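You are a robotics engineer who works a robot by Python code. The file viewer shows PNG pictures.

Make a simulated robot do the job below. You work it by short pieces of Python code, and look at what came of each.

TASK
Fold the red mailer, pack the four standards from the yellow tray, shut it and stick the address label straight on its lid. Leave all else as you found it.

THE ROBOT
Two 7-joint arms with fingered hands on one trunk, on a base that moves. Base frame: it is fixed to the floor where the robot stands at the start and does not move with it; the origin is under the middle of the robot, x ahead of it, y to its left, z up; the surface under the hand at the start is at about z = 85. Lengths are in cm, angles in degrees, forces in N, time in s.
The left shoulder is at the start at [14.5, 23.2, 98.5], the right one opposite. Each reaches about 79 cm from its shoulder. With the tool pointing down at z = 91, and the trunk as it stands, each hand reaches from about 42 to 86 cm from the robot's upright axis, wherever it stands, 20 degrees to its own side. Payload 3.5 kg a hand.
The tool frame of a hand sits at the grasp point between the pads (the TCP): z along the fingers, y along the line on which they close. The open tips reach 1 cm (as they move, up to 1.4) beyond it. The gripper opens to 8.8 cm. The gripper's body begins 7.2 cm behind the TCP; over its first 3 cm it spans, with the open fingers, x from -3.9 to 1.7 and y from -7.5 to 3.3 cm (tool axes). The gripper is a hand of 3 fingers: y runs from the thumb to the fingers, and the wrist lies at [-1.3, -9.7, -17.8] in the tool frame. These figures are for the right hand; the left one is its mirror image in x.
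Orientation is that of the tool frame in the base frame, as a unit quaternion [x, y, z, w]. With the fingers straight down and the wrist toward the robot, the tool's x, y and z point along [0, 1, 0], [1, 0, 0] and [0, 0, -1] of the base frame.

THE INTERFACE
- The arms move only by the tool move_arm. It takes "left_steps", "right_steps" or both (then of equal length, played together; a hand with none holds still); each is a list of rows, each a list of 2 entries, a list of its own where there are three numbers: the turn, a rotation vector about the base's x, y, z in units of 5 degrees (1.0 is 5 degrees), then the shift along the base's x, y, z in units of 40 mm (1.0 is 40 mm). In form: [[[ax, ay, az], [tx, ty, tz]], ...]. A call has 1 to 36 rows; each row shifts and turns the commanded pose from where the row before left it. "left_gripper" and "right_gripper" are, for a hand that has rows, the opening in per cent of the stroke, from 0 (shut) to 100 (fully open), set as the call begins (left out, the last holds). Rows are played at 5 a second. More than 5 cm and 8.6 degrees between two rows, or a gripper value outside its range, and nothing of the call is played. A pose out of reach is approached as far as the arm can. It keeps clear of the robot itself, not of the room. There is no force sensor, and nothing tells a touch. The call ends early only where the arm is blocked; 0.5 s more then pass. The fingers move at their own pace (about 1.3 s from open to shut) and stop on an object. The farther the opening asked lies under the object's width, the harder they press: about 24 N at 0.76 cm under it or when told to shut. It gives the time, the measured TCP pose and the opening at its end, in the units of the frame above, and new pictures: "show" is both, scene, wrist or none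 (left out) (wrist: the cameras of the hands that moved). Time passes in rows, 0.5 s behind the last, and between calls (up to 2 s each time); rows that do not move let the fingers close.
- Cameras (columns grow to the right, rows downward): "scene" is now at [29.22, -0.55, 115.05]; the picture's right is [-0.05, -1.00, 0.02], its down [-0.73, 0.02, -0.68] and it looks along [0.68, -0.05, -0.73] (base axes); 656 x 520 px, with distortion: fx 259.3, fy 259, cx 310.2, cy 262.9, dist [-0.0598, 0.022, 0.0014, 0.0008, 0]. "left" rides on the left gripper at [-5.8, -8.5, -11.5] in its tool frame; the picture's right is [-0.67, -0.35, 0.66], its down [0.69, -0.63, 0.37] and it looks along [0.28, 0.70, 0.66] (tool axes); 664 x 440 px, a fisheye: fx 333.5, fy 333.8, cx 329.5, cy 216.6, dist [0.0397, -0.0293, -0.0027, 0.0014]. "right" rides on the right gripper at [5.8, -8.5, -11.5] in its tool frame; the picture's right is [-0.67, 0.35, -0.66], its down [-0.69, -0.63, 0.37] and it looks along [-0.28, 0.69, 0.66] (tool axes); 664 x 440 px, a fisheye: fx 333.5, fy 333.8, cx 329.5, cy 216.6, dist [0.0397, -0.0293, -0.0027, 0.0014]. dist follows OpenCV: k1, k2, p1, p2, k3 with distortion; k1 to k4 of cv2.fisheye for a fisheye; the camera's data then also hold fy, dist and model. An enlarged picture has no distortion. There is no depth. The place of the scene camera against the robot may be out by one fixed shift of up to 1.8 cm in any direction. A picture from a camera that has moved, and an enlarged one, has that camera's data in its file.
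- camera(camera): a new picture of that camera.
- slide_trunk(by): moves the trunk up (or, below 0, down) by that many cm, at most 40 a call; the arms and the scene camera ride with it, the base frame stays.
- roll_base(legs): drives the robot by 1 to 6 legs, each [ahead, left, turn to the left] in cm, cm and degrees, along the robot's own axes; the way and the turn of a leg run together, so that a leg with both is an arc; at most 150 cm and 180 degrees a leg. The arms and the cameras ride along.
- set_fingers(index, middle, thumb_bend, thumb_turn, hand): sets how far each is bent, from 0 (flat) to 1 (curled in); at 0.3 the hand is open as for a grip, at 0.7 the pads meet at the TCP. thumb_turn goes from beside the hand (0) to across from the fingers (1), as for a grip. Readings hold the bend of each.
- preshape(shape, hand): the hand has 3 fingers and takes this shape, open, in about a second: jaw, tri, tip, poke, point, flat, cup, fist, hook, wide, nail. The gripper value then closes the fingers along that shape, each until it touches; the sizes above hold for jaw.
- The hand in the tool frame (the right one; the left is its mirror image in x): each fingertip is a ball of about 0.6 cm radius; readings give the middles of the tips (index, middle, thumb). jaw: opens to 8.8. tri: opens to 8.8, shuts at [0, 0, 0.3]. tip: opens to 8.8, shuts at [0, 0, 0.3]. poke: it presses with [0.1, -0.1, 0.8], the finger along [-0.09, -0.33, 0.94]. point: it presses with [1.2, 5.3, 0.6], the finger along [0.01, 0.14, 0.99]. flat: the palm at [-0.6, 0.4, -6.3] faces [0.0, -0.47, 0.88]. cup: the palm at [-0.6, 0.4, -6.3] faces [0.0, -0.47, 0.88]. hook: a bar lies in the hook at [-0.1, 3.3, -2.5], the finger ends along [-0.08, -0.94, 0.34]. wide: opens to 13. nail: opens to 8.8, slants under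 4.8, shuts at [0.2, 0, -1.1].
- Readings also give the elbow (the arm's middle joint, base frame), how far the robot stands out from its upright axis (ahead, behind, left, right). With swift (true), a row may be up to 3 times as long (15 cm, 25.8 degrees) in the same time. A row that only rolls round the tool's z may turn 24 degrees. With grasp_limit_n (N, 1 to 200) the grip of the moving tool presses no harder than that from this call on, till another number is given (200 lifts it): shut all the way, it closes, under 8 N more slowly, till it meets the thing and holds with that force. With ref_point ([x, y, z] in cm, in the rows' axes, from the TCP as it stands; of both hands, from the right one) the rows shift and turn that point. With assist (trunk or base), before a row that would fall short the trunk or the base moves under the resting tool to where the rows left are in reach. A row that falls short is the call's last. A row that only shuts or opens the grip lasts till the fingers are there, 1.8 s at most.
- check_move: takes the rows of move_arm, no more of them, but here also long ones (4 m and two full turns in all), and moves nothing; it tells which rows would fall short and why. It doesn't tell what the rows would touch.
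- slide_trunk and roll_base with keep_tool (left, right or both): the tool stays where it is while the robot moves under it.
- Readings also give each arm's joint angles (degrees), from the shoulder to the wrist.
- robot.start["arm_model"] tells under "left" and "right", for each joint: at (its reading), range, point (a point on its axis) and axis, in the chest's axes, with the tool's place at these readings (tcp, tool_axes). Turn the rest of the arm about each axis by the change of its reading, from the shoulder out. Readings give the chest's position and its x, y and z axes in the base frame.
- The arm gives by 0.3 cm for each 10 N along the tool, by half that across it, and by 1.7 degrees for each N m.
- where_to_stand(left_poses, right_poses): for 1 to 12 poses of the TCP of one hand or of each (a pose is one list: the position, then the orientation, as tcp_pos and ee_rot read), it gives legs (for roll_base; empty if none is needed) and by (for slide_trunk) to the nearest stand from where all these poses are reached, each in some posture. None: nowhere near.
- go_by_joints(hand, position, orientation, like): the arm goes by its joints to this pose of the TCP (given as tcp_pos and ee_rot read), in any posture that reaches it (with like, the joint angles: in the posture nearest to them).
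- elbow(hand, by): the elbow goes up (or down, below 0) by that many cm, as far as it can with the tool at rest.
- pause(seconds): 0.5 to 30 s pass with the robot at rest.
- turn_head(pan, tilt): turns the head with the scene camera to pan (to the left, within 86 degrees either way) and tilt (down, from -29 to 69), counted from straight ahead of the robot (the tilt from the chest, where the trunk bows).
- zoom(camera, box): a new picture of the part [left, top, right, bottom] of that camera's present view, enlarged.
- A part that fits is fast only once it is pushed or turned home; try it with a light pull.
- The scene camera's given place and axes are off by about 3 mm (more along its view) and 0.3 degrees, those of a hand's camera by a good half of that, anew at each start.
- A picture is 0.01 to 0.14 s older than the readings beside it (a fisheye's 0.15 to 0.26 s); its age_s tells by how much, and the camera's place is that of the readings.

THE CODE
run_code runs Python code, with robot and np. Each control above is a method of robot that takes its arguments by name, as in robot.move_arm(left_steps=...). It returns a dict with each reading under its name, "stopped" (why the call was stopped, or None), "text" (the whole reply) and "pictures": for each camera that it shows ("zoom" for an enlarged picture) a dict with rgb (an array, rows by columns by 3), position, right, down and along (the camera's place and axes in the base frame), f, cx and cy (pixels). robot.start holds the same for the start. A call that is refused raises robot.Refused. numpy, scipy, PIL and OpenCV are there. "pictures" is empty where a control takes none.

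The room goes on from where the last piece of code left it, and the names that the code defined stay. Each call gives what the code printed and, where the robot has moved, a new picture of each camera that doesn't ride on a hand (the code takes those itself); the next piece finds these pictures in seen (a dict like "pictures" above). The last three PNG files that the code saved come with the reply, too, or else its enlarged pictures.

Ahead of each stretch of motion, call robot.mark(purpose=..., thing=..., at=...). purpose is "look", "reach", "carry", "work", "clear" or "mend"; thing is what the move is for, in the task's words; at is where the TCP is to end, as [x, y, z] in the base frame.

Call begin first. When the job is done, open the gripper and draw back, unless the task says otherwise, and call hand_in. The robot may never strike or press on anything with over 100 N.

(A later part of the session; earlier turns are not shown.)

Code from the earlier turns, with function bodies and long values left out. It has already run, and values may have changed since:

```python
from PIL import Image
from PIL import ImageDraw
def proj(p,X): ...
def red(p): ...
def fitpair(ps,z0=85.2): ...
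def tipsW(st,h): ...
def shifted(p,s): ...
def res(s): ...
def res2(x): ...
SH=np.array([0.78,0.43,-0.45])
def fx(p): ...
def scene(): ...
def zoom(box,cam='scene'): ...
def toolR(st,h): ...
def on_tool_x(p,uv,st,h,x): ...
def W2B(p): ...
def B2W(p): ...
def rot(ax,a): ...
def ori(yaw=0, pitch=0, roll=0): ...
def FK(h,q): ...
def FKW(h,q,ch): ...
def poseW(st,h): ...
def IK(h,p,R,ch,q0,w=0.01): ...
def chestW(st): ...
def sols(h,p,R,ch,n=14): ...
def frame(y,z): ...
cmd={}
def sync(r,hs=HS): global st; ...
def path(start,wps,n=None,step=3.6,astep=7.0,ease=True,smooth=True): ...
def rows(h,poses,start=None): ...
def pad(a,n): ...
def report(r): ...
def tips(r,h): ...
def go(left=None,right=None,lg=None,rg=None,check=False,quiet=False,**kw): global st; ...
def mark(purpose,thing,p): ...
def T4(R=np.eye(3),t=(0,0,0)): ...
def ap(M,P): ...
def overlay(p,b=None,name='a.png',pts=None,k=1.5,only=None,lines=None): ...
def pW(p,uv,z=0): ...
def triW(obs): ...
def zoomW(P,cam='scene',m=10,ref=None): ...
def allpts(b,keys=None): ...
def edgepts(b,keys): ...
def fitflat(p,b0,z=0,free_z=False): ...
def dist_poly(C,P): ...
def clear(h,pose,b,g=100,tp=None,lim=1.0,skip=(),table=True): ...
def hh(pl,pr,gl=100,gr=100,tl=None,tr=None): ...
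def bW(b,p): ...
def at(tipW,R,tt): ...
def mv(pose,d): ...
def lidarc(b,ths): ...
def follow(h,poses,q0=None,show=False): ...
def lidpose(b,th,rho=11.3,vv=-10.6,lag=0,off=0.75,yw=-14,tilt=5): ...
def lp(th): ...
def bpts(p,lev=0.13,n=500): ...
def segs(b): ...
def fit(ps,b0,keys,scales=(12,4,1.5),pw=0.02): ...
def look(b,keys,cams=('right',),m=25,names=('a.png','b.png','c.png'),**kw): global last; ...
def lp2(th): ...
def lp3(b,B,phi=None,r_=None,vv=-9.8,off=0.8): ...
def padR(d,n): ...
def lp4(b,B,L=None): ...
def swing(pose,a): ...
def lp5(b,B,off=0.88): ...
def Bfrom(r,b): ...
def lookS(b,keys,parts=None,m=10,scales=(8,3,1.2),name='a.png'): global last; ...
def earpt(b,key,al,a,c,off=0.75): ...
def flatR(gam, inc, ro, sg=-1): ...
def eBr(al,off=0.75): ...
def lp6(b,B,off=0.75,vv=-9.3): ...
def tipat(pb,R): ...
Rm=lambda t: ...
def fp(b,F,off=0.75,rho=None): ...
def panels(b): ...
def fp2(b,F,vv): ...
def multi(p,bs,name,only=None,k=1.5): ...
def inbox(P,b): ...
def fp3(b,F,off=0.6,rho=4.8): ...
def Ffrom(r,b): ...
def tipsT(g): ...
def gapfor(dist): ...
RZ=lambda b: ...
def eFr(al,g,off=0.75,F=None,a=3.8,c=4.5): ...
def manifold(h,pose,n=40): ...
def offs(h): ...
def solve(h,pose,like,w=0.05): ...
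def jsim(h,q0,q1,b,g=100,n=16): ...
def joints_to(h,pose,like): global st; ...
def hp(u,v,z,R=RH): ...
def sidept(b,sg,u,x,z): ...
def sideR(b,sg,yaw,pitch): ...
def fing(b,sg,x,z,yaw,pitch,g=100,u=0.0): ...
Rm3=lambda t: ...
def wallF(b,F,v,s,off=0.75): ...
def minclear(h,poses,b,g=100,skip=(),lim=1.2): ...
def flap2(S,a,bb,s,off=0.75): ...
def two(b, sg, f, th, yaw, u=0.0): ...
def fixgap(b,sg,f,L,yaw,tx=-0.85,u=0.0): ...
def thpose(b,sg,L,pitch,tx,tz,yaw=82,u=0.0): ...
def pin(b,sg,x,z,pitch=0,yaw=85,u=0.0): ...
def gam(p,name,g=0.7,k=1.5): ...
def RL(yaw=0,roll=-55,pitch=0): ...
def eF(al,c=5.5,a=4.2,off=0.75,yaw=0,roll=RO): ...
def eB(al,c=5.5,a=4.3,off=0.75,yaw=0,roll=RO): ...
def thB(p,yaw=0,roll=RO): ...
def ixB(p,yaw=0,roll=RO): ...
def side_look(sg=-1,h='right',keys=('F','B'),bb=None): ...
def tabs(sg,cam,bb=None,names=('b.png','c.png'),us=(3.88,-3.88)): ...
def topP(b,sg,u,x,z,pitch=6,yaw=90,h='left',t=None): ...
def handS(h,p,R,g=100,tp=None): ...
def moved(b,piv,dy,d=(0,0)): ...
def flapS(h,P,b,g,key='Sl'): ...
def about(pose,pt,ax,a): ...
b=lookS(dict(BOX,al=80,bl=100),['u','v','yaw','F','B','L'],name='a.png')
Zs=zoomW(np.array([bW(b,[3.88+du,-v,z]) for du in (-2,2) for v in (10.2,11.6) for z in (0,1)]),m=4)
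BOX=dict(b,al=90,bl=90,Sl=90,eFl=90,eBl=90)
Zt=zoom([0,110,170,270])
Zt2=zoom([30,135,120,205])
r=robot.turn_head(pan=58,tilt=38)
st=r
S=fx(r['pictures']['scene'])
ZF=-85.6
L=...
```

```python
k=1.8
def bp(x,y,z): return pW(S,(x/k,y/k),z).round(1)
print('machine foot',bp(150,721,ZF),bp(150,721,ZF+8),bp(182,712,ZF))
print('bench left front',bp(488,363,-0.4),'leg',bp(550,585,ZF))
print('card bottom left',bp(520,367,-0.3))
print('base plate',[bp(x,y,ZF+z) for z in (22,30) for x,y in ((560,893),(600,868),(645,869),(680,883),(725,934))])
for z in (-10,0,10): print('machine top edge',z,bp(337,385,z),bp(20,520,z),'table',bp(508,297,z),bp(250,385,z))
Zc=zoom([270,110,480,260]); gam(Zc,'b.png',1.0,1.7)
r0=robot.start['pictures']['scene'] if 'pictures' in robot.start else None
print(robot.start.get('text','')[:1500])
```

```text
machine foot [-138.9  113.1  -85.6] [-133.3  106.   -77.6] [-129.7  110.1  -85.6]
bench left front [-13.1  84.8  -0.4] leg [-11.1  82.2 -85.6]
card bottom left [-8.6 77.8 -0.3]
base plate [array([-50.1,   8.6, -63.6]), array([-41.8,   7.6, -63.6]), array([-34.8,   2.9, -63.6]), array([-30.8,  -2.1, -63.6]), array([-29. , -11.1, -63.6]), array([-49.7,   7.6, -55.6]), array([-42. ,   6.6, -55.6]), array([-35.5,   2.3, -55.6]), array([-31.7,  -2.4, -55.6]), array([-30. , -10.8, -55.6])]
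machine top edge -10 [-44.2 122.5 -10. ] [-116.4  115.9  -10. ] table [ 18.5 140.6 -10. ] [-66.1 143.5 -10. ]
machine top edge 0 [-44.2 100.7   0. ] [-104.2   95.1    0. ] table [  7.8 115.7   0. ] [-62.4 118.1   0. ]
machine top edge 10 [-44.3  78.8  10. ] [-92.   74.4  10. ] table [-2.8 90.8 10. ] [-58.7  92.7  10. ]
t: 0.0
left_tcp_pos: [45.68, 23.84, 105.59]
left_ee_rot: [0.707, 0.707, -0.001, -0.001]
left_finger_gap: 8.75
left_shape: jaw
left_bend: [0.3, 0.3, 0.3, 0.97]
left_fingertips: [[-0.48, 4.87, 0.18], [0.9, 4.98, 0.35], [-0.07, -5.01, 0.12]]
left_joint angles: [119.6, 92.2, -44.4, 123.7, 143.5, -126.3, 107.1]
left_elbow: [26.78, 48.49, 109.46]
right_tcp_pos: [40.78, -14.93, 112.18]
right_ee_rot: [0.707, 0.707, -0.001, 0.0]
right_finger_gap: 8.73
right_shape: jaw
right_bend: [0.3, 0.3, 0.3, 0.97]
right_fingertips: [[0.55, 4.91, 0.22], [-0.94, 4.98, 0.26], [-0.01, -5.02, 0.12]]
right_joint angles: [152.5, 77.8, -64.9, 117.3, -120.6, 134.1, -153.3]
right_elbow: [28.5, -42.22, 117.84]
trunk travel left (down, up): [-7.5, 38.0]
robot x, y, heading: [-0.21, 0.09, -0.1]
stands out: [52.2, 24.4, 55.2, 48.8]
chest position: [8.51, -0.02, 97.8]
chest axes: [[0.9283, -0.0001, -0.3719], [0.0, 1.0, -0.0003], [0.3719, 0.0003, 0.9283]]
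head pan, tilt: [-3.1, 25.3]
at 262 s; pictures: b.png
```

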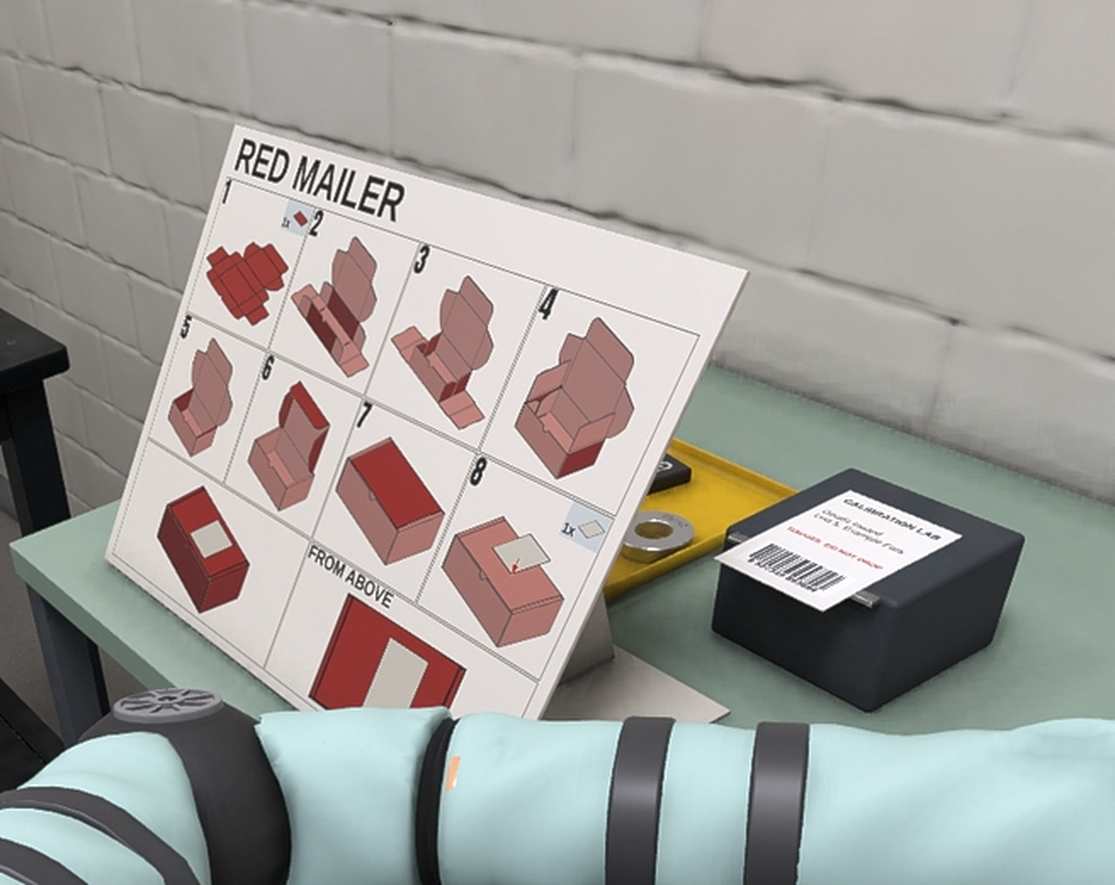

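```python
def chestAt(u,v,hd,z,off=0.0,pit=3.0):
    R=rot('z',hd); return (np.array([u,v,0])+R@[off,0,z], R@rot('v',pit))
CARD=np.array([(-8.7,34.3,-0.4),(7.5,34.3,25.6),(7.5,78.5,25.6),(-8.7,78.5,-0.4)])
def armS(h,q,ch):
    p,R,pts=FKW(h,q,ch); S=[];r=[]
    for a,bq,ra,rb in ((pts[1],pts[3],6.5,5.8),(pts[3],pts[5],5.6,4.8)):
        for t in np.linspace(0,1,12): S.append(a*(1-t)+bq*t); r.append(ra*(1-t)+rb*t)
    return np.array(S),np.array(r),pts
def cardclr(h,q,ch,g=100):
    S,r,pts=armS(h,q,ch); p,R,_=FKW(h,q,ch); nm,C,Rr=handS(h,p,R,g)
    return min((dist_poly(S,CARD)-r).min(),(dist_poly(C,CARD)-Rr).min())
def bestpost(h,pose,ch,seeds):
    out=[]
    for s in seeds:
        q,e=IK(h,pose[0],pose[1],ch,s,w=0.05)
        if e<0.15: out.append((round(cardclr(h,q,ch),1),q.round()))
    return sorted(out,key=lambda x:-x[0])
seeds=[[0,95,-90,60,0,20,0],[30,90,-100,60,90,-40,0],[30,90,-100,60,-90,40,0],[60,90,-130,60,0,30,90],[-20,80,-60,60,90,-40,-60],[0,90,-90,60,0,-40,-90]]
G_=[((23,57,2),-90),((22,50.5,2),-90),((15,62,2.5),-90),((15,62,2.5),180),((27,72,2),-90),((27,72,2),0)]
for (u,v,hd,z) in ((-44,50,-60,42),(-42,55,-75,42),(-41,58,-90,42),(-42,55,-75,36),(-42,55,-75,50)):
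    ch=chestAt(u,v,hd,z); print((u,v,hd,z),'shoulder',FKW('left',np.zeros(7),ch)[2][1].round())
    for p,y in G_+[((0,-2,2),-90),((0,8,2),-90)]:
        o=bestpost('left',(np.array(p,float),ori(y)),ch,seeds); print('   ',p,y,o[:2])
```

```text
(-44, 50, -60, 42) shoulder [-21.  59.  42.]
    (23, 57, 2) -90 [(np.float64(5.4), array([  51.,   93., -125.,   70., -130.,  -52., -122.])), (np.float64(5.2), array([  43.,   94., -113.,   71.,   17.,   50.,   34.]))]
    (22, 50.5, 2) -90 [(np.float64(5.6), array([  71.,   86., -145.,   76., -120.,  -46., -128.])), (np.float64(5.0), array([  48.,   93., -110.,   77.,   14.,   38.,   45.]))]
    (15, 62, 2.5) -90 [(np.float64(1.3), array([  45.,  104., -124.,   91.,   32.,   46.,   14.])), (np.float64(1.1), array([ 21., 105., -97.,  91.,  29.,  43.,  18.]))]
    (15, 62, 2.5) 180 [(np.float64(6.1), array([  62.,   89., -131.,   72.,  -43.,   77.,  -13.])), (np.float64(5.2), array([ 38.,  93., -95.,  73., -59.,  83.,  -6.]))]
    (27, 72, 2) -90 [(np.float64(-0.5), array([  14.,   77., -109.,   20.,   14.,   94.,   22.])), (np.float64(-0.6), array([  8.,  78., -88.,  20.,  -2.,  92.,  26.]))]
    (27, 72, 2) 0 [(np.float64(1.7), array([  28.,  103., -107.,   86.,  144.,   21.,   -1.])), (np.float64(1.7), array([  31.,  103., -111.,   86.,  144.,   22.,   -0.]))]
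    (0, -2, 2) -90 [(np.float64(11.8), array([ 71.,   8., -82.,   4., -71.,  39., 132.])), (np.float64(10.9), array([  79.,   12., -141.,   20.,   -5.,   28.,  131.]))]
    (0, 8, 2) -90 [(np.float64(6.0), array([  89.,   37., -132.,   72.,   21.,   -5.,  106.])), (np.float64(5.8), array([  88.,   37., -131.,   72.,   28.,   -5.,   99.]))]
(-42, 55, -75, 42) shoulder [-18.  58.  42.]
    (23, 57, 2) -90 [(np.float64(7.4), array([  35.,  101., -125.,   80.,   44.,   57.,   12.])), (np.float64(7.3), array([  19.,  102., -106.,   81.,   41.,   54.,   15.]))]
    (22, 50.5, 2) -90 [(np.float64(7.1), array([  42.,  102., -122.,   86.,   44.,   43.,   19.])), (np.float64(7.0), array([  28.,  103., -105.,   86.,   42.,   41.,   22.]))]
    (15, 62, 2.5) -90 [(np.float64(2.7), array([  36.,  105., -136.,   97.,   54.,   60.,  -10.])), (np.float64(2.6), array([ -5., 107., -92.,  98.,  53.,  56.,  -7.]))]
    (15, 62, 2.5) 180 [(np.float64(7.9), array([  48.,  101., -129.,   82.,  -29.,   68.,  -17.])), (np.float64(7.7), array([ 12., 103., -87.,  83., -38.,  69., -10.]))]
    (27, 72, 2) -90 [(np.float64(5.1), array([-20.,  87., -79.,  45.,  25.,  83.,  14.])), (np.float64(5.1), array([  -6.,   87., -107.,   45.,   37.,   90.,    8.]))]
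    (27, 72, 2) 0 [(np.float64(3.4), array([  40.,  101., -145.,   92.,  127.,   42.,   25.])), (np.float64(3.3), array([  28.,  103., -131.,   93.,  -31.,  -40., -137.]))]
    (0, -2, 2) -90 [(np.float64(11.5), array([  84.,   29., -144.,   43.,   13.,   13.,  127.])), (np.float64(4.7), array([ 65.,  38., -83.,  43.,  96., -31.,  13.]))]
    (0, 8, 2) -90 [(np.float64(5.4), array([  83.,   53., -127.,   80.,   24.,  -13.,  106.])), (np.float64(3.6), array([  77.,   56., -114.,   80.,   44.,  -17.,   80.]))]
(-41, 58, -90, 42) shoulder [-17.  54.  42.]
    (23, 57, 2) -90 [(np.float64(7.7), array([-18.,  99., -89.,  81.,  55.,  70.,   1.])), (np.float64(7.7), array([  -4.,   99., -106.,   81.,   56.,   73.,   -1.]))]
    (22, 50.5, 2) -90 [(np.float64(7.5), array([ -8., 103., -90.,  88.,  59.,  58.,   5.])), (np.float64(7.5), array([   8.,  103., -107.,   88.,   60.,   60.,    3.]))]
    (15, 62, 2.5) -90 [(np.float64(3.0), array([-22., 100., -94.,  97.,  61.,  77., -21.])), (np.float64(3.0), array([ -11.,  100., -108.,   97.,   61.,   80.,  -22.]))]
    (15, 62, 2.5) 180 [(np.float64(8.3), array([ -7., 103., -92.,  85.,  -9.,  66., -32.])), (np.float64(8.3), array([   4.,  103., -104.,   84.,   -7.,   67.,  -34.]))]
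    (27, 72, 2) -90 [(np.float64(4.8), array([-43.,  76., -71.,  41.,  34.,  92.,   7.])), (np.float64(4.8), array([-41.,  77., -75.,  42.,  36.,  92.,   6.]))]
    (27, 72, 2) 0 [(np.float64(3.7), array([ -18.,   97., -102.,   93.,  123.,   53.,   35.])), (np.float64(3.6), array([ -10.,   97., -112.,   92.,  122.,   54.,   36.]))]
    (0, -2, 2) -90 [(np.float64(12.4), array([  82.,   51., -137.,   59.,   23.,    2.,  116.])), (np.float64(12.3), array([  81.,   51., -137.,   59.,   20.,    2.,  119.]))]
    (0, 8, 2) -90 [(np.float64(5.4), array([  74.,   72., -119.,   89.,   20.,  -19.,  109.])), (np.float64(3.2), array([  61.,   75., -100.,   89.,   38.,  -23.,   85.]))]
(-42, 55, -75, 36) shoulder [-18.  58.  36.]
    (23, 57, 2) -90 [(np.float64(6.6), array([  5., 113., -89.,  89.,  36.,  53.,  20.])), (np.float64(6.6), array([  21.,  113., -105.,   89.,   34.,   53.,   21.]))]
    (22, 50.5, 2) -90 [(np.float64(6.2), array([ 10., 113., -83.,  94.,  35.,  39.,  31.])), (np.float64(6.2), array([-23., 114., -52.,  93.,  40.,  41.,  28.]))]
    (15, 62, 2.5) -90 [(np.float64(2.2), array([-26., 118., -73., 106.,  53.,  62.,  -7.])), (np.float64(2.2), array([ -14.,  118.,  -85.,  106.,  -97.,  -60., -153.]))]
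    (15, 62, 2.5) 180 [(np.float64(7.0), array([  5., 113., -79.,  91., -38.,  73., -11.])), (np.float64(7.0), array([  3., 113., -77.,  91., -38.,  73., -11.]))]
    (27, 72, 2) -90 [(np.float64(5.3), array([-19.,  98., -88.,  57.,  30.,  88.,   9.])), (np.float64(5.3), array([  -3.,   98., -109.,   57.,   34.,   92.,    6.]))]
    (27, 72, 2) 0 [(np.float64(2.9), array([-22., 115., -78., 101., 127.,  36.,  24.])), (np.float64(2.8), array([ -3., 115., -97., 101., 127.,  35.,  23.]))]
    (0, -2, 2) -90 [(np.float64(10.9), array([  94.,   35., -145.,   55.,    4.,   11.,  137.])), (np.float64(5.7), array([  83.,   44., -113.,   56.,  -81.,   21., -170.]))]
    (0, 8, 2) -90 [(np.float64(5.3), array([  96.,   55., -135.,   88.,   29.,  -12.,  107.])), (np.float64(3.4), array([  89.,   60., -123.,   89.,   50.,  -17.,   80.]))]
(-42, 55, -75, 50) shoulder [-18.  58.  50.]
    (23, 57, 2) -90 [(np.float64(7.3), array([  14.,   86., -104.,   65.,   45.,   56.,   13.])), (np.float64(7.3), array([  16.,   86., -108.,   65.,   46.,   57.,   12.]))]
    (22, 50.5, 2) -90 [(np.float64(7.3), array([  35.,   85., -124.,   71.,  -97.,  -51., -142.])), (np.float64(7.2), array([  23.,   87., -104.,   72.,   47.,   45.,   17.]))]
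    (15, 62, 2.5) -90 [(np.float64(2.8), array([  16.,   90., -118.,   84.,   60.,   62.,  -12.])), (np.float64(2.8), array([  12.,   91., -112.,   85.,  -88.,  -60., -159.]))]
    (15, 62, 2.5) 180 [(np.float64(8.0), array([  31.,   86., -118.,   68.,  -20.,   67.,  -22.])), (np.float64(8.0), array([  28.,   86., -113.,   68.,  -23.,   67.,  -20.]))]
    (27, 72, 2) -90 []
    (27, 72, 2) 0 [(np.float64(3.4), array([  30.,   82., -145.,   78.,  132.,   48.,   34.])), (np.float64(3.3), array([   4.,   90., -103.,   80.,  135.,   38.,   18.]))]
    (0, -2, 2) -90 []
    (0, 8, 2) -90 [(np.float64(5.8), array([  69.,   45., -118.,   64.,   17.,  -10.,  105.])), (np.float64(4.9), array([  66.,   46., -111.,   64.,   33.,  -11.,   84.]))]
at 262 s; pictures: none, as the robot has not moved
```

```python
c0=cmd['right']
PR=path(c0,[(c0[0]+[0,0,5.5],c0[1]),(c0[0]+[-1.5,-1,11.0],c0[1]),(np.array([-14.0,-24,13.0]),ori(95,0,-3)),(np.array([-23.0,-30,12.0]),ori(90,0))],step=3.2)
print(len(PR),minclear('right',PR[1:],BOX,70),follow('right',PR)[-1][0].round())
pl=poseW(st,'left'); l0=(pl[0]+[0,0,0.05],cmd['left'][1])
rel=inbox(l0[0],BOX); BT=dict(BOX,u=-1.0,v=3.0,yaw=0.0)
l1=(bW(BT,rel),rot('z',BT['yaw']-BOX['yaw'])@l0[1])
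PLd=[l0]*4+path(l0,[l1],step=2.4)
print(len(PLd),l1[0])
Qs=follow('left',PLd); print(Qs[-1][0].round(),min(cardclr('left',q,chestW(st),10) for q,e in Qs))
mark('carry','red mailer',l1[0])
r=go(left=PLd,right=PR)
b=lookS(dict(BT),['u','v','yaw','F','B','L'],name='a.png')
```

```text
11 {} [  40.   57.  -19.  134.  125. -101.   12.]
14 [-0.53 14.39  2.36]
[  58.   54.  -39.   62.  136. -100.  -48.] 5.936940395993417
left tcp [-0.46 14.4   2.37] err [0.06 0.   0.01] aerr [-0.4  0.2  0.1] gap 1.23 bend [0.69, 0.68, 0.66, 1.0] elbow [-28.  28.  21.] q [  58.   56.  -39.   64.  136. -100.  -48.]
    tips [[-0.57, 13.4, 2.37], [0.49, 13.47, 2.35], [-0.44, 15.06, 2.27]]
right tcp [-23.04 -29.93  11.95] err [-0.04  0.07 -0.05] aerr [-0.2 -0.2 -0.2] gap 6.05 bend [0.42, 0.42, 0.43, 0.99] elbow [-33. -62.  16.] q [  40.   57.  -18.  136.  124. -101.   14.]
    tips [[-23.49, -26.21, 11.56], [-22.11, -26.23, 11.67], [-23.01, -33.59, 11.74]]
t 265.6 chest [-54.48 -15.88  29.32]
fit {'u': -0.17, 'v': 2.49, 'yaw': 3.61, 'F': 89.79, 'B': 87.38, 'L': 1.65} med px 0.69
at 266 s; pictures: scene, a.png
```

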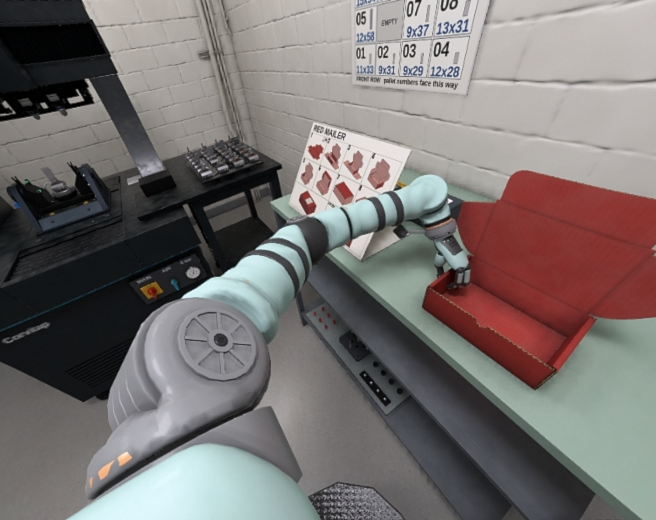

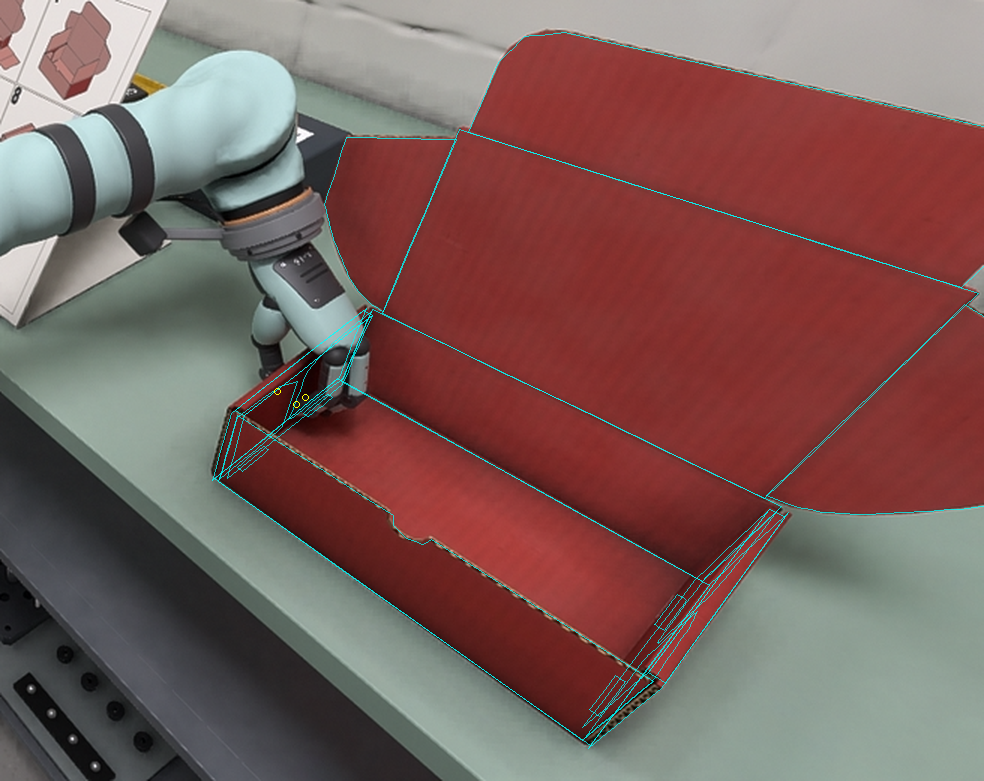

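```python
BOX=dict(b)
c0=cmd['left']
PL=[c0]+path(c0,[(c0[0]+[0,0,4.5],c0[1]),(c0[0]+[-1.5,0,9.0],c0[1]),(np.array([-17.0,21,16.0]),ori(-68,0))],step=3.4)
Qs=follow('left',PL); print(len(PL),minclear('left',PL[1:],BOX,65),Qs[-1][0].round(),min(cardclr('left',q,chestW(st),65) for q,e in Qs))
mark('clear','red mailer',PL[-1][0])
r=go(left=PL,lg=65,quiet=True)
gam(zoomW(np.array([bW(BOX,[u,v,z]) for u in (-7.5,7.5) for v in (8,12) for z in (0,7.5)]),m=8),'a.png',0.8)
mark('reach','yellow tray',np.array([20,70,32.]))
r=robot.slide_trunk(by=11); sync(r); report(r); print(r['chest axes'],r['trunk travel left (down, up)'],r['stands out'],r['robot x, y, heading'])
```

```text
10 {} [ 33. 113. -33. 111. 161. -66. -48.] 5.967737550026478
left tcp [-17.14  20.95  26.87] err [0. 0. 0.] aerr [0. 0. 0.] gap 5.57 bend [0.44, 0.44, 0.46, 0.99] elbow [-47.  38.  43.] q [ 24.  93. -17. 105. 147. -81. -29.]
    tips [[-16.15, 17.53, 26.55], [-14.87, 18.06, 26.58], [-18.48, 24.16, 26.68]]
right tcp [-22.98 -29.89  23.05] err [0. 0. 0.] aerr [0. 0. 0.] gap 6.05 bend [0.42, 0.42, 0.43, 0.99] elbow [-35. -65.  37.] q [ 50.  70. -42. 130. 122. -76.  -3.]
    tips [[-23.43, -26.17, 22.66], [-22.05, -26.19, 22.77], [-22.95, -33.55, 22.84]]
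t 272.1 chest [-57.76 -15.79  40.63]
[[0.9227, -0.3834, -0.0399], [0.3836, 0.9235, -0.0006], [0.0371, -0.0147, 0.9992]] [-33.6, 11.9] [43.0, 26.5, 59.9, 55.4] [-8.4, 2.72, -22.7]
at 272 s; pictures: scene, a.png
```

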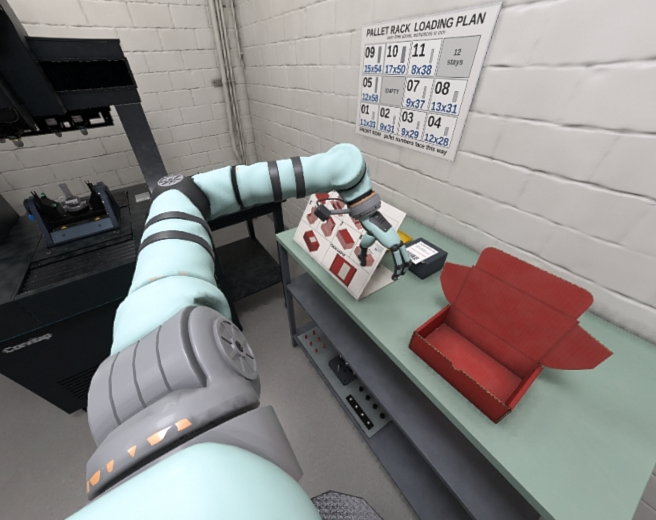

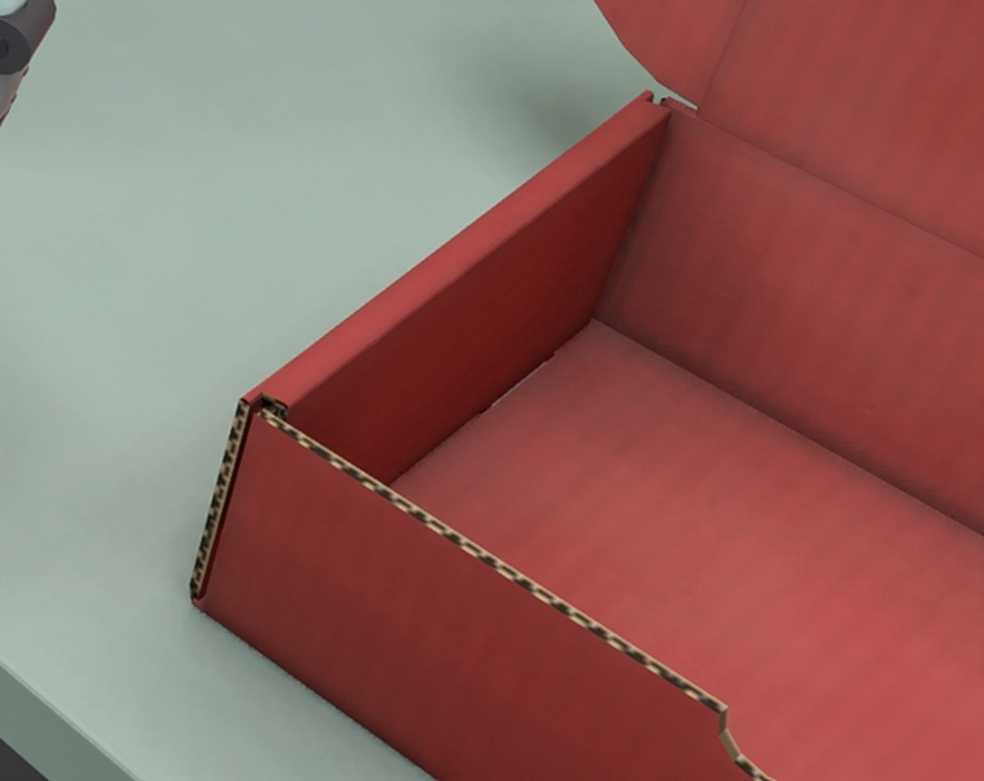

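```python
def baseW(st):
    x,y,h=st['robot x, y, heading']; p=B2W([x,y,85.6]); return p[0],p[1],h+22.88
print(baseW(st))
def chestFor(u,v,hd):
    u0,v0,h0=baseW(st); c,R=chestW(st); Rr=rot('z',hd-h0); return (np.array([u,v,0])+Rr@(c-[u0,v0,0]),Rr@R)
ST=(-43.5,55,-80); ch=chestFor(*ST)
def followC(h,poses,q,ch):
    out=[]
    for p,R in poses:
        q,e=IK(h,p,R,ch,q,w=0.05); out.append((q,e))
    return out
HOV=(np.array([20,68,33.]),ori(-90))
for seed in ([10,120,-90,80,40,70,10],[10,120,-90,80,160,-70,-100],[10,120,-90,80,-120,-70,-150]):
    q,e=IK('left',*HOV,ch,seed,w=0.05); print('seed',q.round(),round(e,2),FKW('left',q,ch)[2][3].round(),round(cardclr('left',q,ch),1))
    down=path(HOV,[(np.array([23,57,18.]),ori(-90)),(np.array([23,57,2.]),ori(-90))],step=4)
    back=path(down[-1],[(np.array([22,55,26.]),ori(-90)),(np.array([14,40,32.]),ori(-90)),(np.array([-2,10,30.]),ori(-90)),(np.array([-1,4,2.]),ori(-90))],step=4)
    Qs=followC('left',down+back,q,ch)
    for (qq,e),P in list(zip(Qs,down+back))[3::5]: print('   ',P[0].round(),qq.round(),round(e,2),FKW('left',qq,ch)[2][3].round(),round(cardclr('left',qq,ch),1))
```

```text
(np.float64(-56.25069001363358), np.float64(-15.936095679799168), 0.17999999999999972)
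seed [   5.  143. -116.   87.   12.  102.   11.] 0.01 [ 0. 62. 63.] 13.4
    [23. 58. 23.] [ -0. 135. -95.  93.  27.  74.  24.] 0.0 [ 4. 61. 60.] 10.8
    [23. 57.  4.] [  2. 107. -94.  81.  41.  59.  16.] 0.0 [10. 62. 46.] 7.5
    [23. 56. 18.] [ -0. 130. -92.  94.  31.  66.  25.] 0.0 [ 5. 61. 57.] 8.1
    [19. 49. 30.] [ 38. 145. -90. 100. -12.  59.  75.] 1.75 [-1. 69. 61.] 11.7
    [ 8. 30. 32.] [ 71. 130. -76. 121. -79.  49. 163.] 0.0 [ 5. 68. 54.] 5.5
    [-2. 12. 30.] [-36. 145.  20.  98. -45.  27. 170.] 1.3 [ 1. 48. 61.] 19.0
    [-2.  6. 20.] [-64. 145.  39.  89. -46.  14. 170.] 4.37 [ 3. 43. 54.] 14.6
seed [ 124.  145.  -91.   47.  162. -153.  -11.] 8.32 [ 4. 73. 43.] 11.6
    [23. 58. 23.] [  85.  145. -119.   87.  162.  -69.  -56.] 3.19 [ 1. 75. 50.] 12.6
    [23. 57.  4.] [  98.  145. -145.   93.  151.  -40.  -72.] 6.03 [ 2. 76. 46.] 5.5
    [23. 56. 18.] [  88.  145. -127.   90.  162.  -58.  -65.] 1.48 [ 2. 76. 49.] 8.8
    [19. 49. 30.] [ 74. 145. -98.  99. 162. -67. -40.] 2.4 [ 1. 74. 54.] 11.9
    [ 8. 30. 32.] [ 68. 130. -74. 121. 128. -48.   8.] 0.0 [ 5. 68. 54.] 5.5
    [-2. 12. 30.] [ 75.  90. -66. 108. 102. -66.  49.] 0.0 [ 9. 49. 48.] 15.6
    [-2.  6. 20.] [ 68.  75. -70.  94.  87. -55.  47.] 0.0 [ 8. 42. 42.] 9.9
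seed [  12.  145. -117.   86. -111.  -98. -103.] 0.01 [-1. 64. 63.] 13.4
    [23. 58. 23.] [   6.  135.  -98.   93. -116.  -72. -113.] 0.0 [ 4. 62. 60.] 10.8
    [23. 57.  4.] [   6.  107.  -98.   81. -107.  -60. -132.] 0.0 [10. 62. 46.] 7.5
    [23. 56. 18.] [   5.  130.  -95.   94. -115.  -65. -118.] 0.0 [ 5. 62. 57.] 8.1
    [19. 49. 30.] [  38.  145.  -90.  100. -161.  -59.  -74.] 1.75 [-1. 69. 61.] 11.7
    [ 8. 30. 32.] [  12.  145.  -45.  117. -162.  -29.  -61.] 1.86 [-1. 61. 64.] 4.7
    [-2. 12. 30.] [ -30.  145.    8.  106. -162.  -10.  -54.] 4.36 [ 0. 49. 61.] 17.3
    [-2.  6. 20.] [ -64.  145.   43.   93.  -92.   18. -146.] 3.57 [ 3. 43. 54.] 15.4
at 272 s; pictures: none, as the robot has not moved
```

```python
def leg(to,frm=None):
    u0,v0,h0=frm or baseW(st); th=to[2]-h0; d=np.array([to[0]-u0,to[1]-v0,0]); 
    k=1 if abs(th)<1e-3 else np.radians(th/2)/np.sin(np.radians(th/2))
    e=rot('z',-h0-th/2)@d*k; return [round(float(e[0]),1),round(float(e[1]),1),round(float(th),1)]
def arc(lg,n=10):
    u,v,h=baseW(st); out=[]
    for i in range(n*10):
        d=rot('z',h+lg[2]/n/20)@[lg[0]/n/10,lg[1]/n/10,0]; u+=d[0]; v+=d[1]; h+=lg[2]/n/10
        if i%10==9: out.append((u,v,h))
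    return out
lg1=leg(ST); print(lg1)
qL=np.array(st['left_joint angles']); qR=np.array(st['right_joint angles'])
for s in arc(lg1):
    c=chestFor(*s); p,R,pts=FKW('left',qL,c); cl=clear('left',(p,R),BOX,65,lim=40,table=False); k=min(cl,key=cl.get)
    print(np.round(s),p.round(),'card',round(cardclr('left',qL,c,65),1),k,cl[k],'right',FKW('right',qR,c)[0].round(),FKW('right',qR,c)[2][3].round())
p,R,_=FKW('left',qL,ch)
for yw in (-90,-120,-150):
    print('yaw',yw)
    W=[(np.array([12,26,26.]),ori((yw-148)/2)),(np.array([22,42,24.]),ori(yw)),(np.array([23,57,20.]),ori(yw)),(np.array([23,57,2.]),ori(yw))]
    PP=path((p,R),W,step=4)
    for (qq,e),P in list(zip(followC('left',PP,qL,ch),PP))[1::3]: print('   ',P[0].round(),qq.round(),round(e,2),FKW('left',qq,ch)[2][3].round(),round(cardclr('left',qq,ch),1))
```

```text
[-38.8, 68.0, -80.2]
[-60.  -9.  -8.] [-16.  22.  27.] card 22.5 idx/base 9.0 right [-29. -27.  23.] [-46. -60.  37.]
[-62.  -1. -16.] [-15.  23.  27.] card 20.5 idx/base 9.0 right [-34. -24.  23.] [-56. -54.  37.]
[-63.   6. -24.] [-13.  24.  27.] card 18.5 idx/base 9.0 right [-39. -20.  23.] [-65. -46.  37.]
[-64.  14. -32.] [-11.  25.  27.] card 16.5 idx/base 9.0 right [-43. -15.  23.] [-72. -38.  37.]
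[-63.  22. -40.] [-9. 25. 27.] card 14.6 idx/base 9.0 right [-47. -10.  23.] [-78. -28.  37.]
[-61.  29. -48.] [-8. 25. 27.] card 12.8 idx/base 9.0 right [-49.  -4.  23.] [-83. -18.  37.]
[-58.  37. -56.] [-6. 25. 27.] card 11.3 idx/base 9.0 right [-51.   2.  23.] [-87.  -7.  37.]
[-54.  43. -64.] [-4. 25. 27.] card 10.2 idx/base 9.0 right [-52.   8.  23.] [-89.   4.  37.]
[-49.  50. -72.] [-2. 24. 27.] card 9.7 idx/base 9.0 right [-52.  14.  23.] [-89.  15.  37.]
[-43.  55. -80.] [-1. 23. 27.] card 9.9 idx/base 9.0 right [-52.  20.  23.] [-88.  27.  37.]
yaw -90
    [ 4. 24. 27.] [ 15.  99. -13. 100. 148. -75. -33.] 0.0 [11. 58. 45.] 6.8
    [12. 26. 26.] [ 25. 115. -43.  96. 162. -55. -47.] 0.04 [ 9. 60. 52.] 7.5
    [20. 35. 25.] [ 68. 126. -95.  96. 162. -51. -49.] 0.01 [ 7. 66. 53.] 10.8
    [22. 47. 23.] [  80.  141. -113.   97.  162.  -53.  -55.] 0.0 [ 3. 73. 52.] 11.1
    [23. 57. 20.] [  87.  145. -125.   88.  162.  -62.  -62.] 1.95 [ 2. 76. 49.] 10.2
    [23. 57. 10.] [ 100.  145. -145.   87.  162.  -49.  -77.] 1.42 [ 2. 76. 45.] 6.8
yaw -120
    [ 6. 24. 27.] [ 17.  97. -14.  96. 151. -81. -36.] 0.0 [11. 57. 44.] 7.1
    [15. 28. 26.] [-13. 100.   9.  83. 158. -81. -45.] 0.01 [10. 61. 45.] 9.6
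    [21. 39. 24.] [-39.  84.  42.  80. 151. -95. -41.] 0.0 [ 9. 68. 41.] 9.2
    [23. 52. 22.] [ -53.   69.   57.   80.  153. -106.  -46.] 0.0 [ 5. 76. 38.] 7.1
    [23. 57. 17.] [ -51.   62.   55.   77.  150. -109.  -53.] 0.0 [ 3. 77. 35.] 4.3
    [23. 57.  5.] [ -35.   54.   42.   66.  135. -104.  -66.] 0.0 [ 2. 74. 28.] -4.2
yaw -150
    [ 6. 24. 27.] [ 21.  94. -16.  93. 153. -89. -38.] 0.0 [11. 56. 43.] 7.6
    [15. 28. 26.] [  12.   93.   -8.   76.  162. -104.  -49.] 0.0 [11. 58. 42.] 8.0
    [21. 39. 24.] [  -9.   79.   31.   68.  162. -137.  -38.] 0.15 [10. 62. 36.] 4.9
    [23. 52. 22.] [ -41.   73.   52.   74.  162. -133.  -53.] 1.29 [ 7. 72. 37.] 5.5
    [23. 57. 17.] [ -41.   68.   48.   68.  162. -138.  -60.] 0.16 [ 6. 73. 35.] 3.7
    [23. 57.  5.] [ -22.   57.   41.   55.  139. -136.  -74.] 0.0 [ 5. 69. 27.] -4.7
at 272 s; pictures: none, as the robot has not moved
```

```python
BOX0=lookS(dict(BOX),['u','v','yaw','B','L'],name='a.png')
Zc0=zoomW(np.vstack([CARD,[(28,28,8),(16,28,0)]]),m=8); overlay(Zc0,None,'b.png',lines=[np.vstack([CARD,CARD[:1]])])
mark('reach','yellow tray',np.array([-1,23,27.]))
r=robot.roll_base(legs=[lg1]); sync(r); report(r); print(baseW(st))
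b=lookS(dict(BOX0),['u','v','yaw','B','L'],name='c.png',scales=(25,8,3,1.2))
```

```text
fit {'u': -0.17, 'v': 2.57, 'yaw': 3.93, 'B': 87.27, 'L': 1.44} med px 0.65
left tcp [-2.33 19.47 27.01] err [0. 0. 0.] aerr [0. 0. 0.] gap 5.57 bend [0.44, 0.44, 0.46, 0.99] elbow [10. 52. 43.] q [ 24.  93. -17. 105. 147. -81. -29.]
    tips [[-5.6, 18.05, 26.7], [-4.91, 16.85, 26.73], [0.68, 21.2, 26.82]]
right tcp [-53.53  18.83  23.  ] err [0. 0. 0.] aerr [0. 0. 0.] gap 6.05 bend [0.42, 0.42, 0.43, 0.99] elbow [-90.  27.  37.] q [ 50.  70. -42. 130. 122. -76.  -3.]
    tips [[-49.9, 19.76, 22.62], [-49.74, 18.39, 22.73], [-57.15, 18.32, 22.78]]
t 276.4 chest [-44.12  55.07  40.58]
(np.float64(-43.67509914325744), np.float64(53.65626750942521), -82.22)
fit {'u': -2.69, 'v': -0.03, 'yaw': 1.46, 'B': 87.25, 'L': 1.5} med px 1.06
at 276 s; pictures: scene, a.png, b.png, c.png
```

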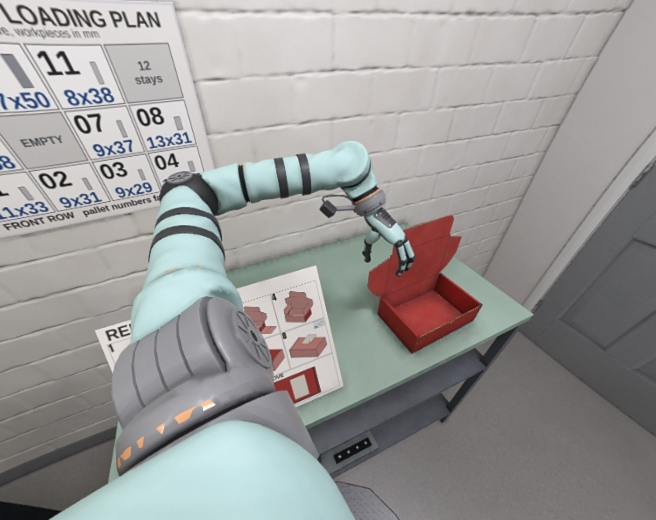

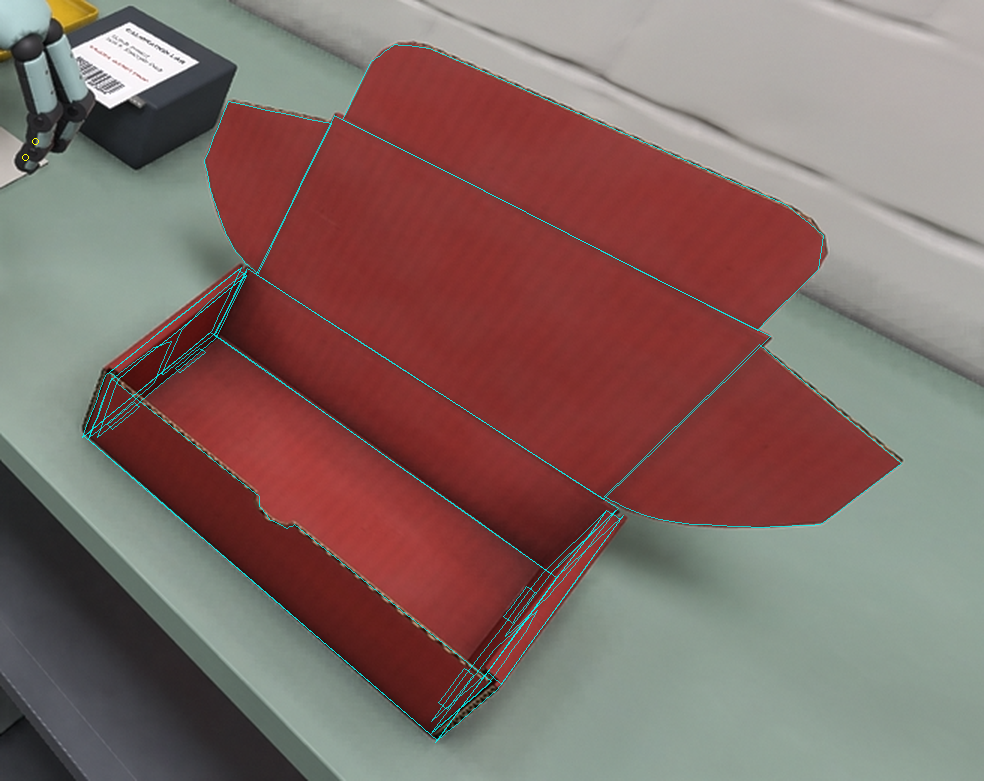

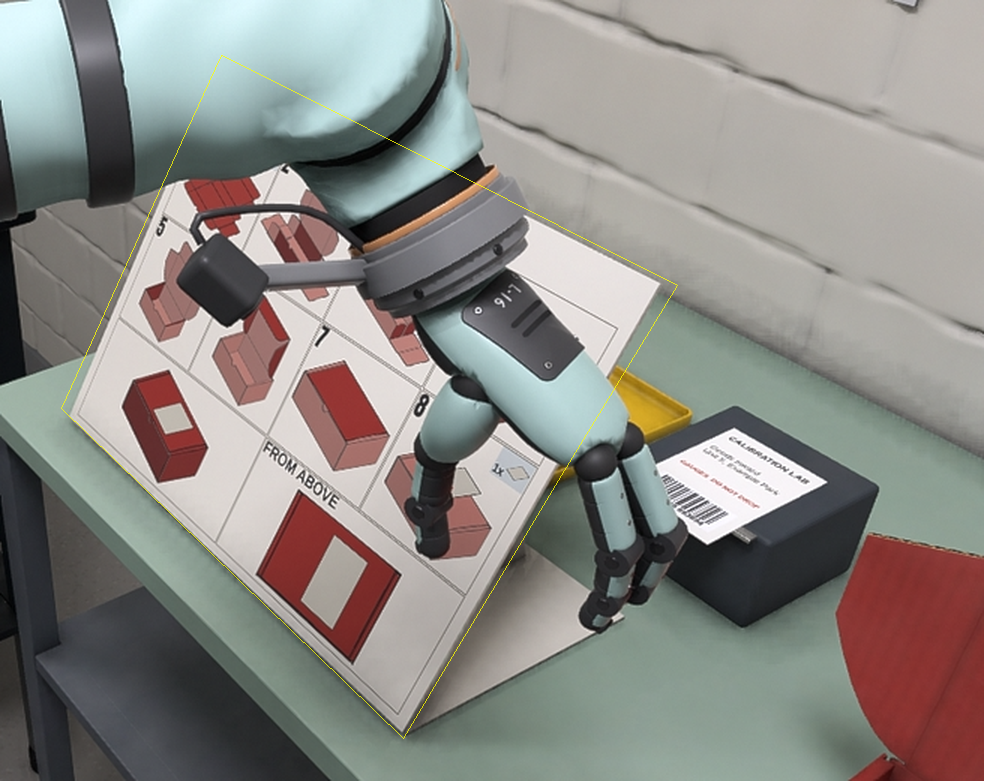

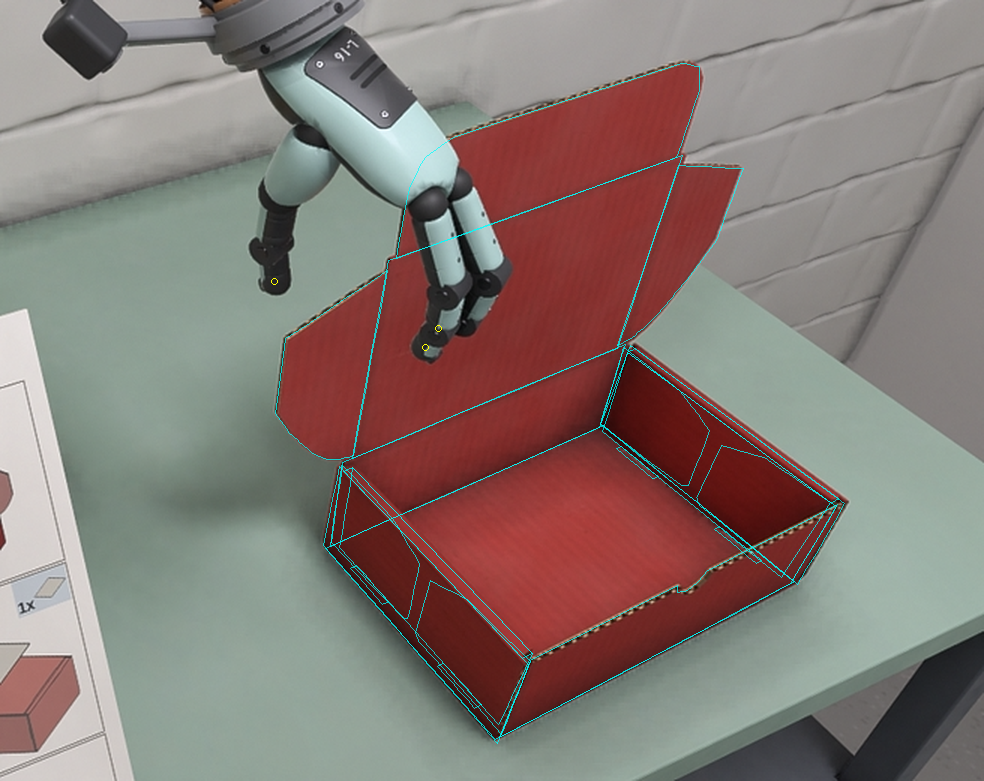

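```python
p=scene()
overlay(p,b,'a.png',k=2,lines=[np.vstack([CARD,CARD[:1]]),[[-12.55,-27.7,-.42],[-12.55,85,-.42]]])
print(p['position'],B2W(p['position']))
```

```text
[ 37.2   53.7  146.85] [-34.06  48.76  61.25]
at 276 s; pictures: a.png
```

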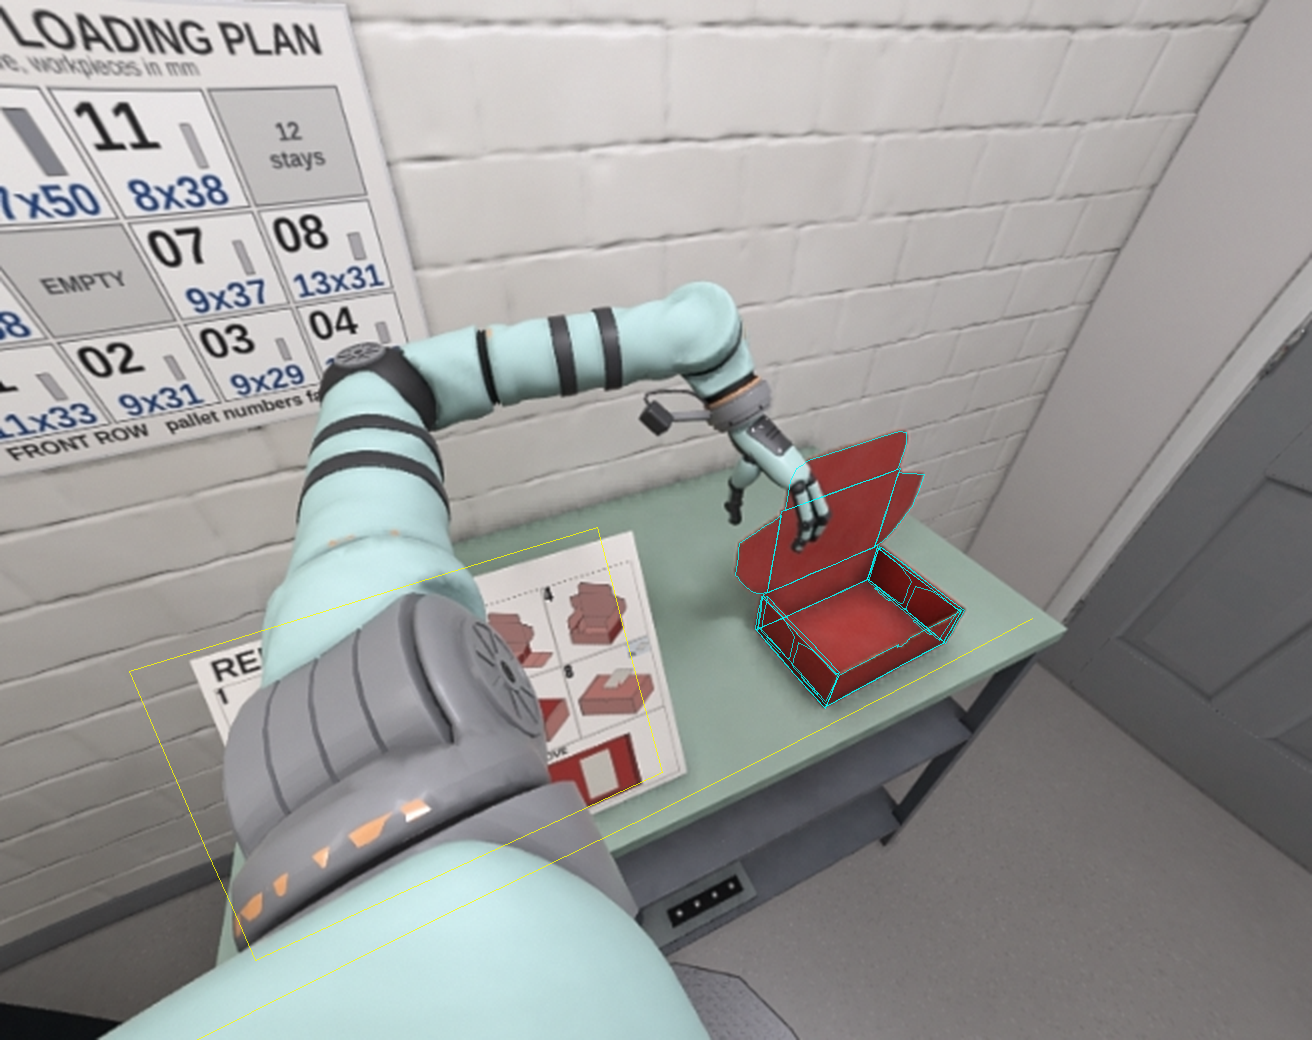

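```python
T=tips(st,'left'); print(T, st['robot x, y, heading'])
Z=zoomW(T,m=14); 
raw=shifted(Z,-SH)
a=np.asarray(Z['rgb']).astype(np.uint8); k=1.5
im=Image.fromarray(a).resize((int(a.shape[1]*k),int(a.shape[0]*k)),Image.LANCZOS); d=ImageDraw.Draw(im)
for S_,col in ((SH,'yellow'),(rot('z',-82.2)@SH,'red'),(np.zeros(3),'blue')):
    q=shifted(raw,S_); uv=(proj(q,W2B(T))+.5)*k-.5
    for (x,y),t in zip(uv,T):
        r=0.6*Z['f']/np.linalg.norm(W2B(t)-q['position'])*k
        d.ellipse([x-r,y-r,x+r,y+r],outline=col)
im.save('a.png')
```

```text
[[-5.6  18.05 26.7 ]
 [-4.91 16.85 26.73]
 [ 0.68 21.2  26.82]] [30.24, 61.95, -105.1]
at 276 s; pictures: a.png
```

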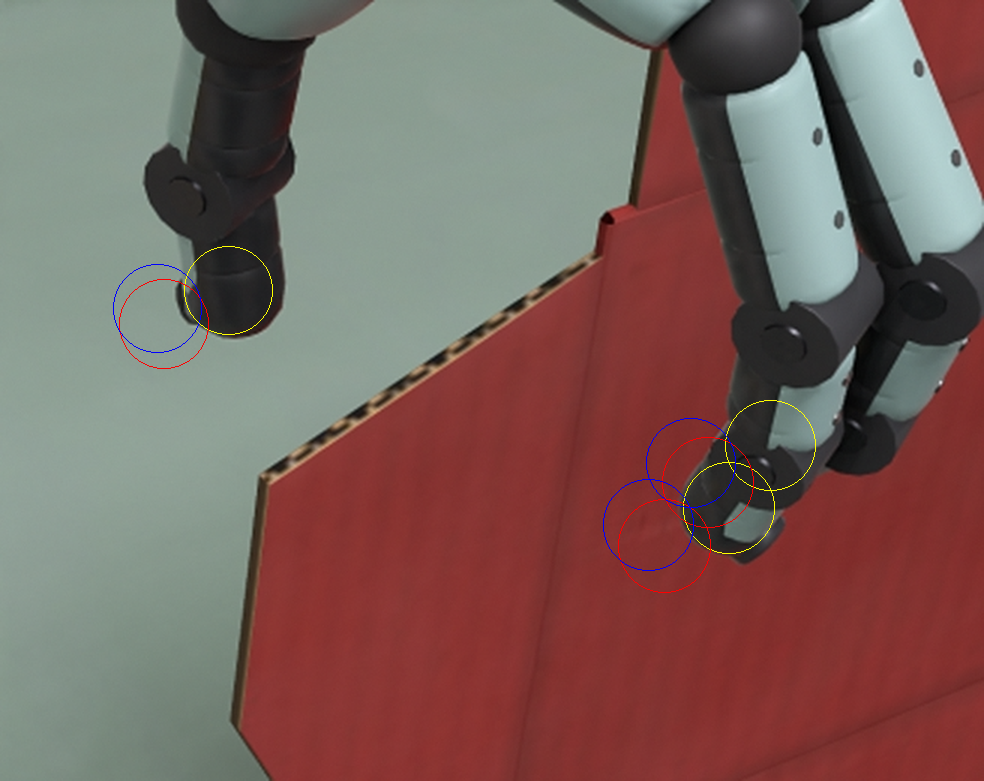

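```python
B_old=dict(BOX); CARD_old=CARD.copy()
dy=b['yaw']-B_old['yaw']; print(dy)
def drift(P,dy=dy):
    P=np.array(P,float); c0=np.array([B_old['u'],B_old['v'],0]); c1=np.array([b['u'],b['v'],0])
    return (P-c0)@rot('z',dy).T+c1
p=scene()
print('card', drift(CARD_old))
print('meas TR',pW(p,(634/2-.25,532/2-.25),25.3),'BR',pW(p,(686/2,773/2),-.3),'TL',pW(p,(190/2,660/2),25.3))
print('bench corner',pW(p,(1065/2,631/2),-.42),'edge',pW(p,(612/2,858/2),-.42), 'pred',drift([[-12.55,-27.7,0],[-12.55,40,0]]))
C2=drift(CARD_old)
overlay(p,b,'a.png',k=2,lines=[np.vstack([C2,C2[:1]]),drift([[-12.55,85,-.42],[-12.55,-27.7,-.42],[46,-27.7,-.42]])])
```

```text
-2.151927688650157
card [[-10.02  32.08  -0.4 ]
 [  6.17  31.47  25.6 ]
 [  7.83  75.64  25.6 ]
 [ -8.36  76.25  -0.4 ]]
meas TR [ 5.32 30.89 25.3 ] BR [-10.12  31.79  -0.3 ] TL [ 6.83 73.78 25.3 ]
bench corner [-16.29 -29.67  -0.42] edge [-14.78  43.45  -0.42] pred [[-16.19 -29.73   0.  ]
 [-13.65  37.92   0.  ]]
at 276 s; pictures: a.png
```

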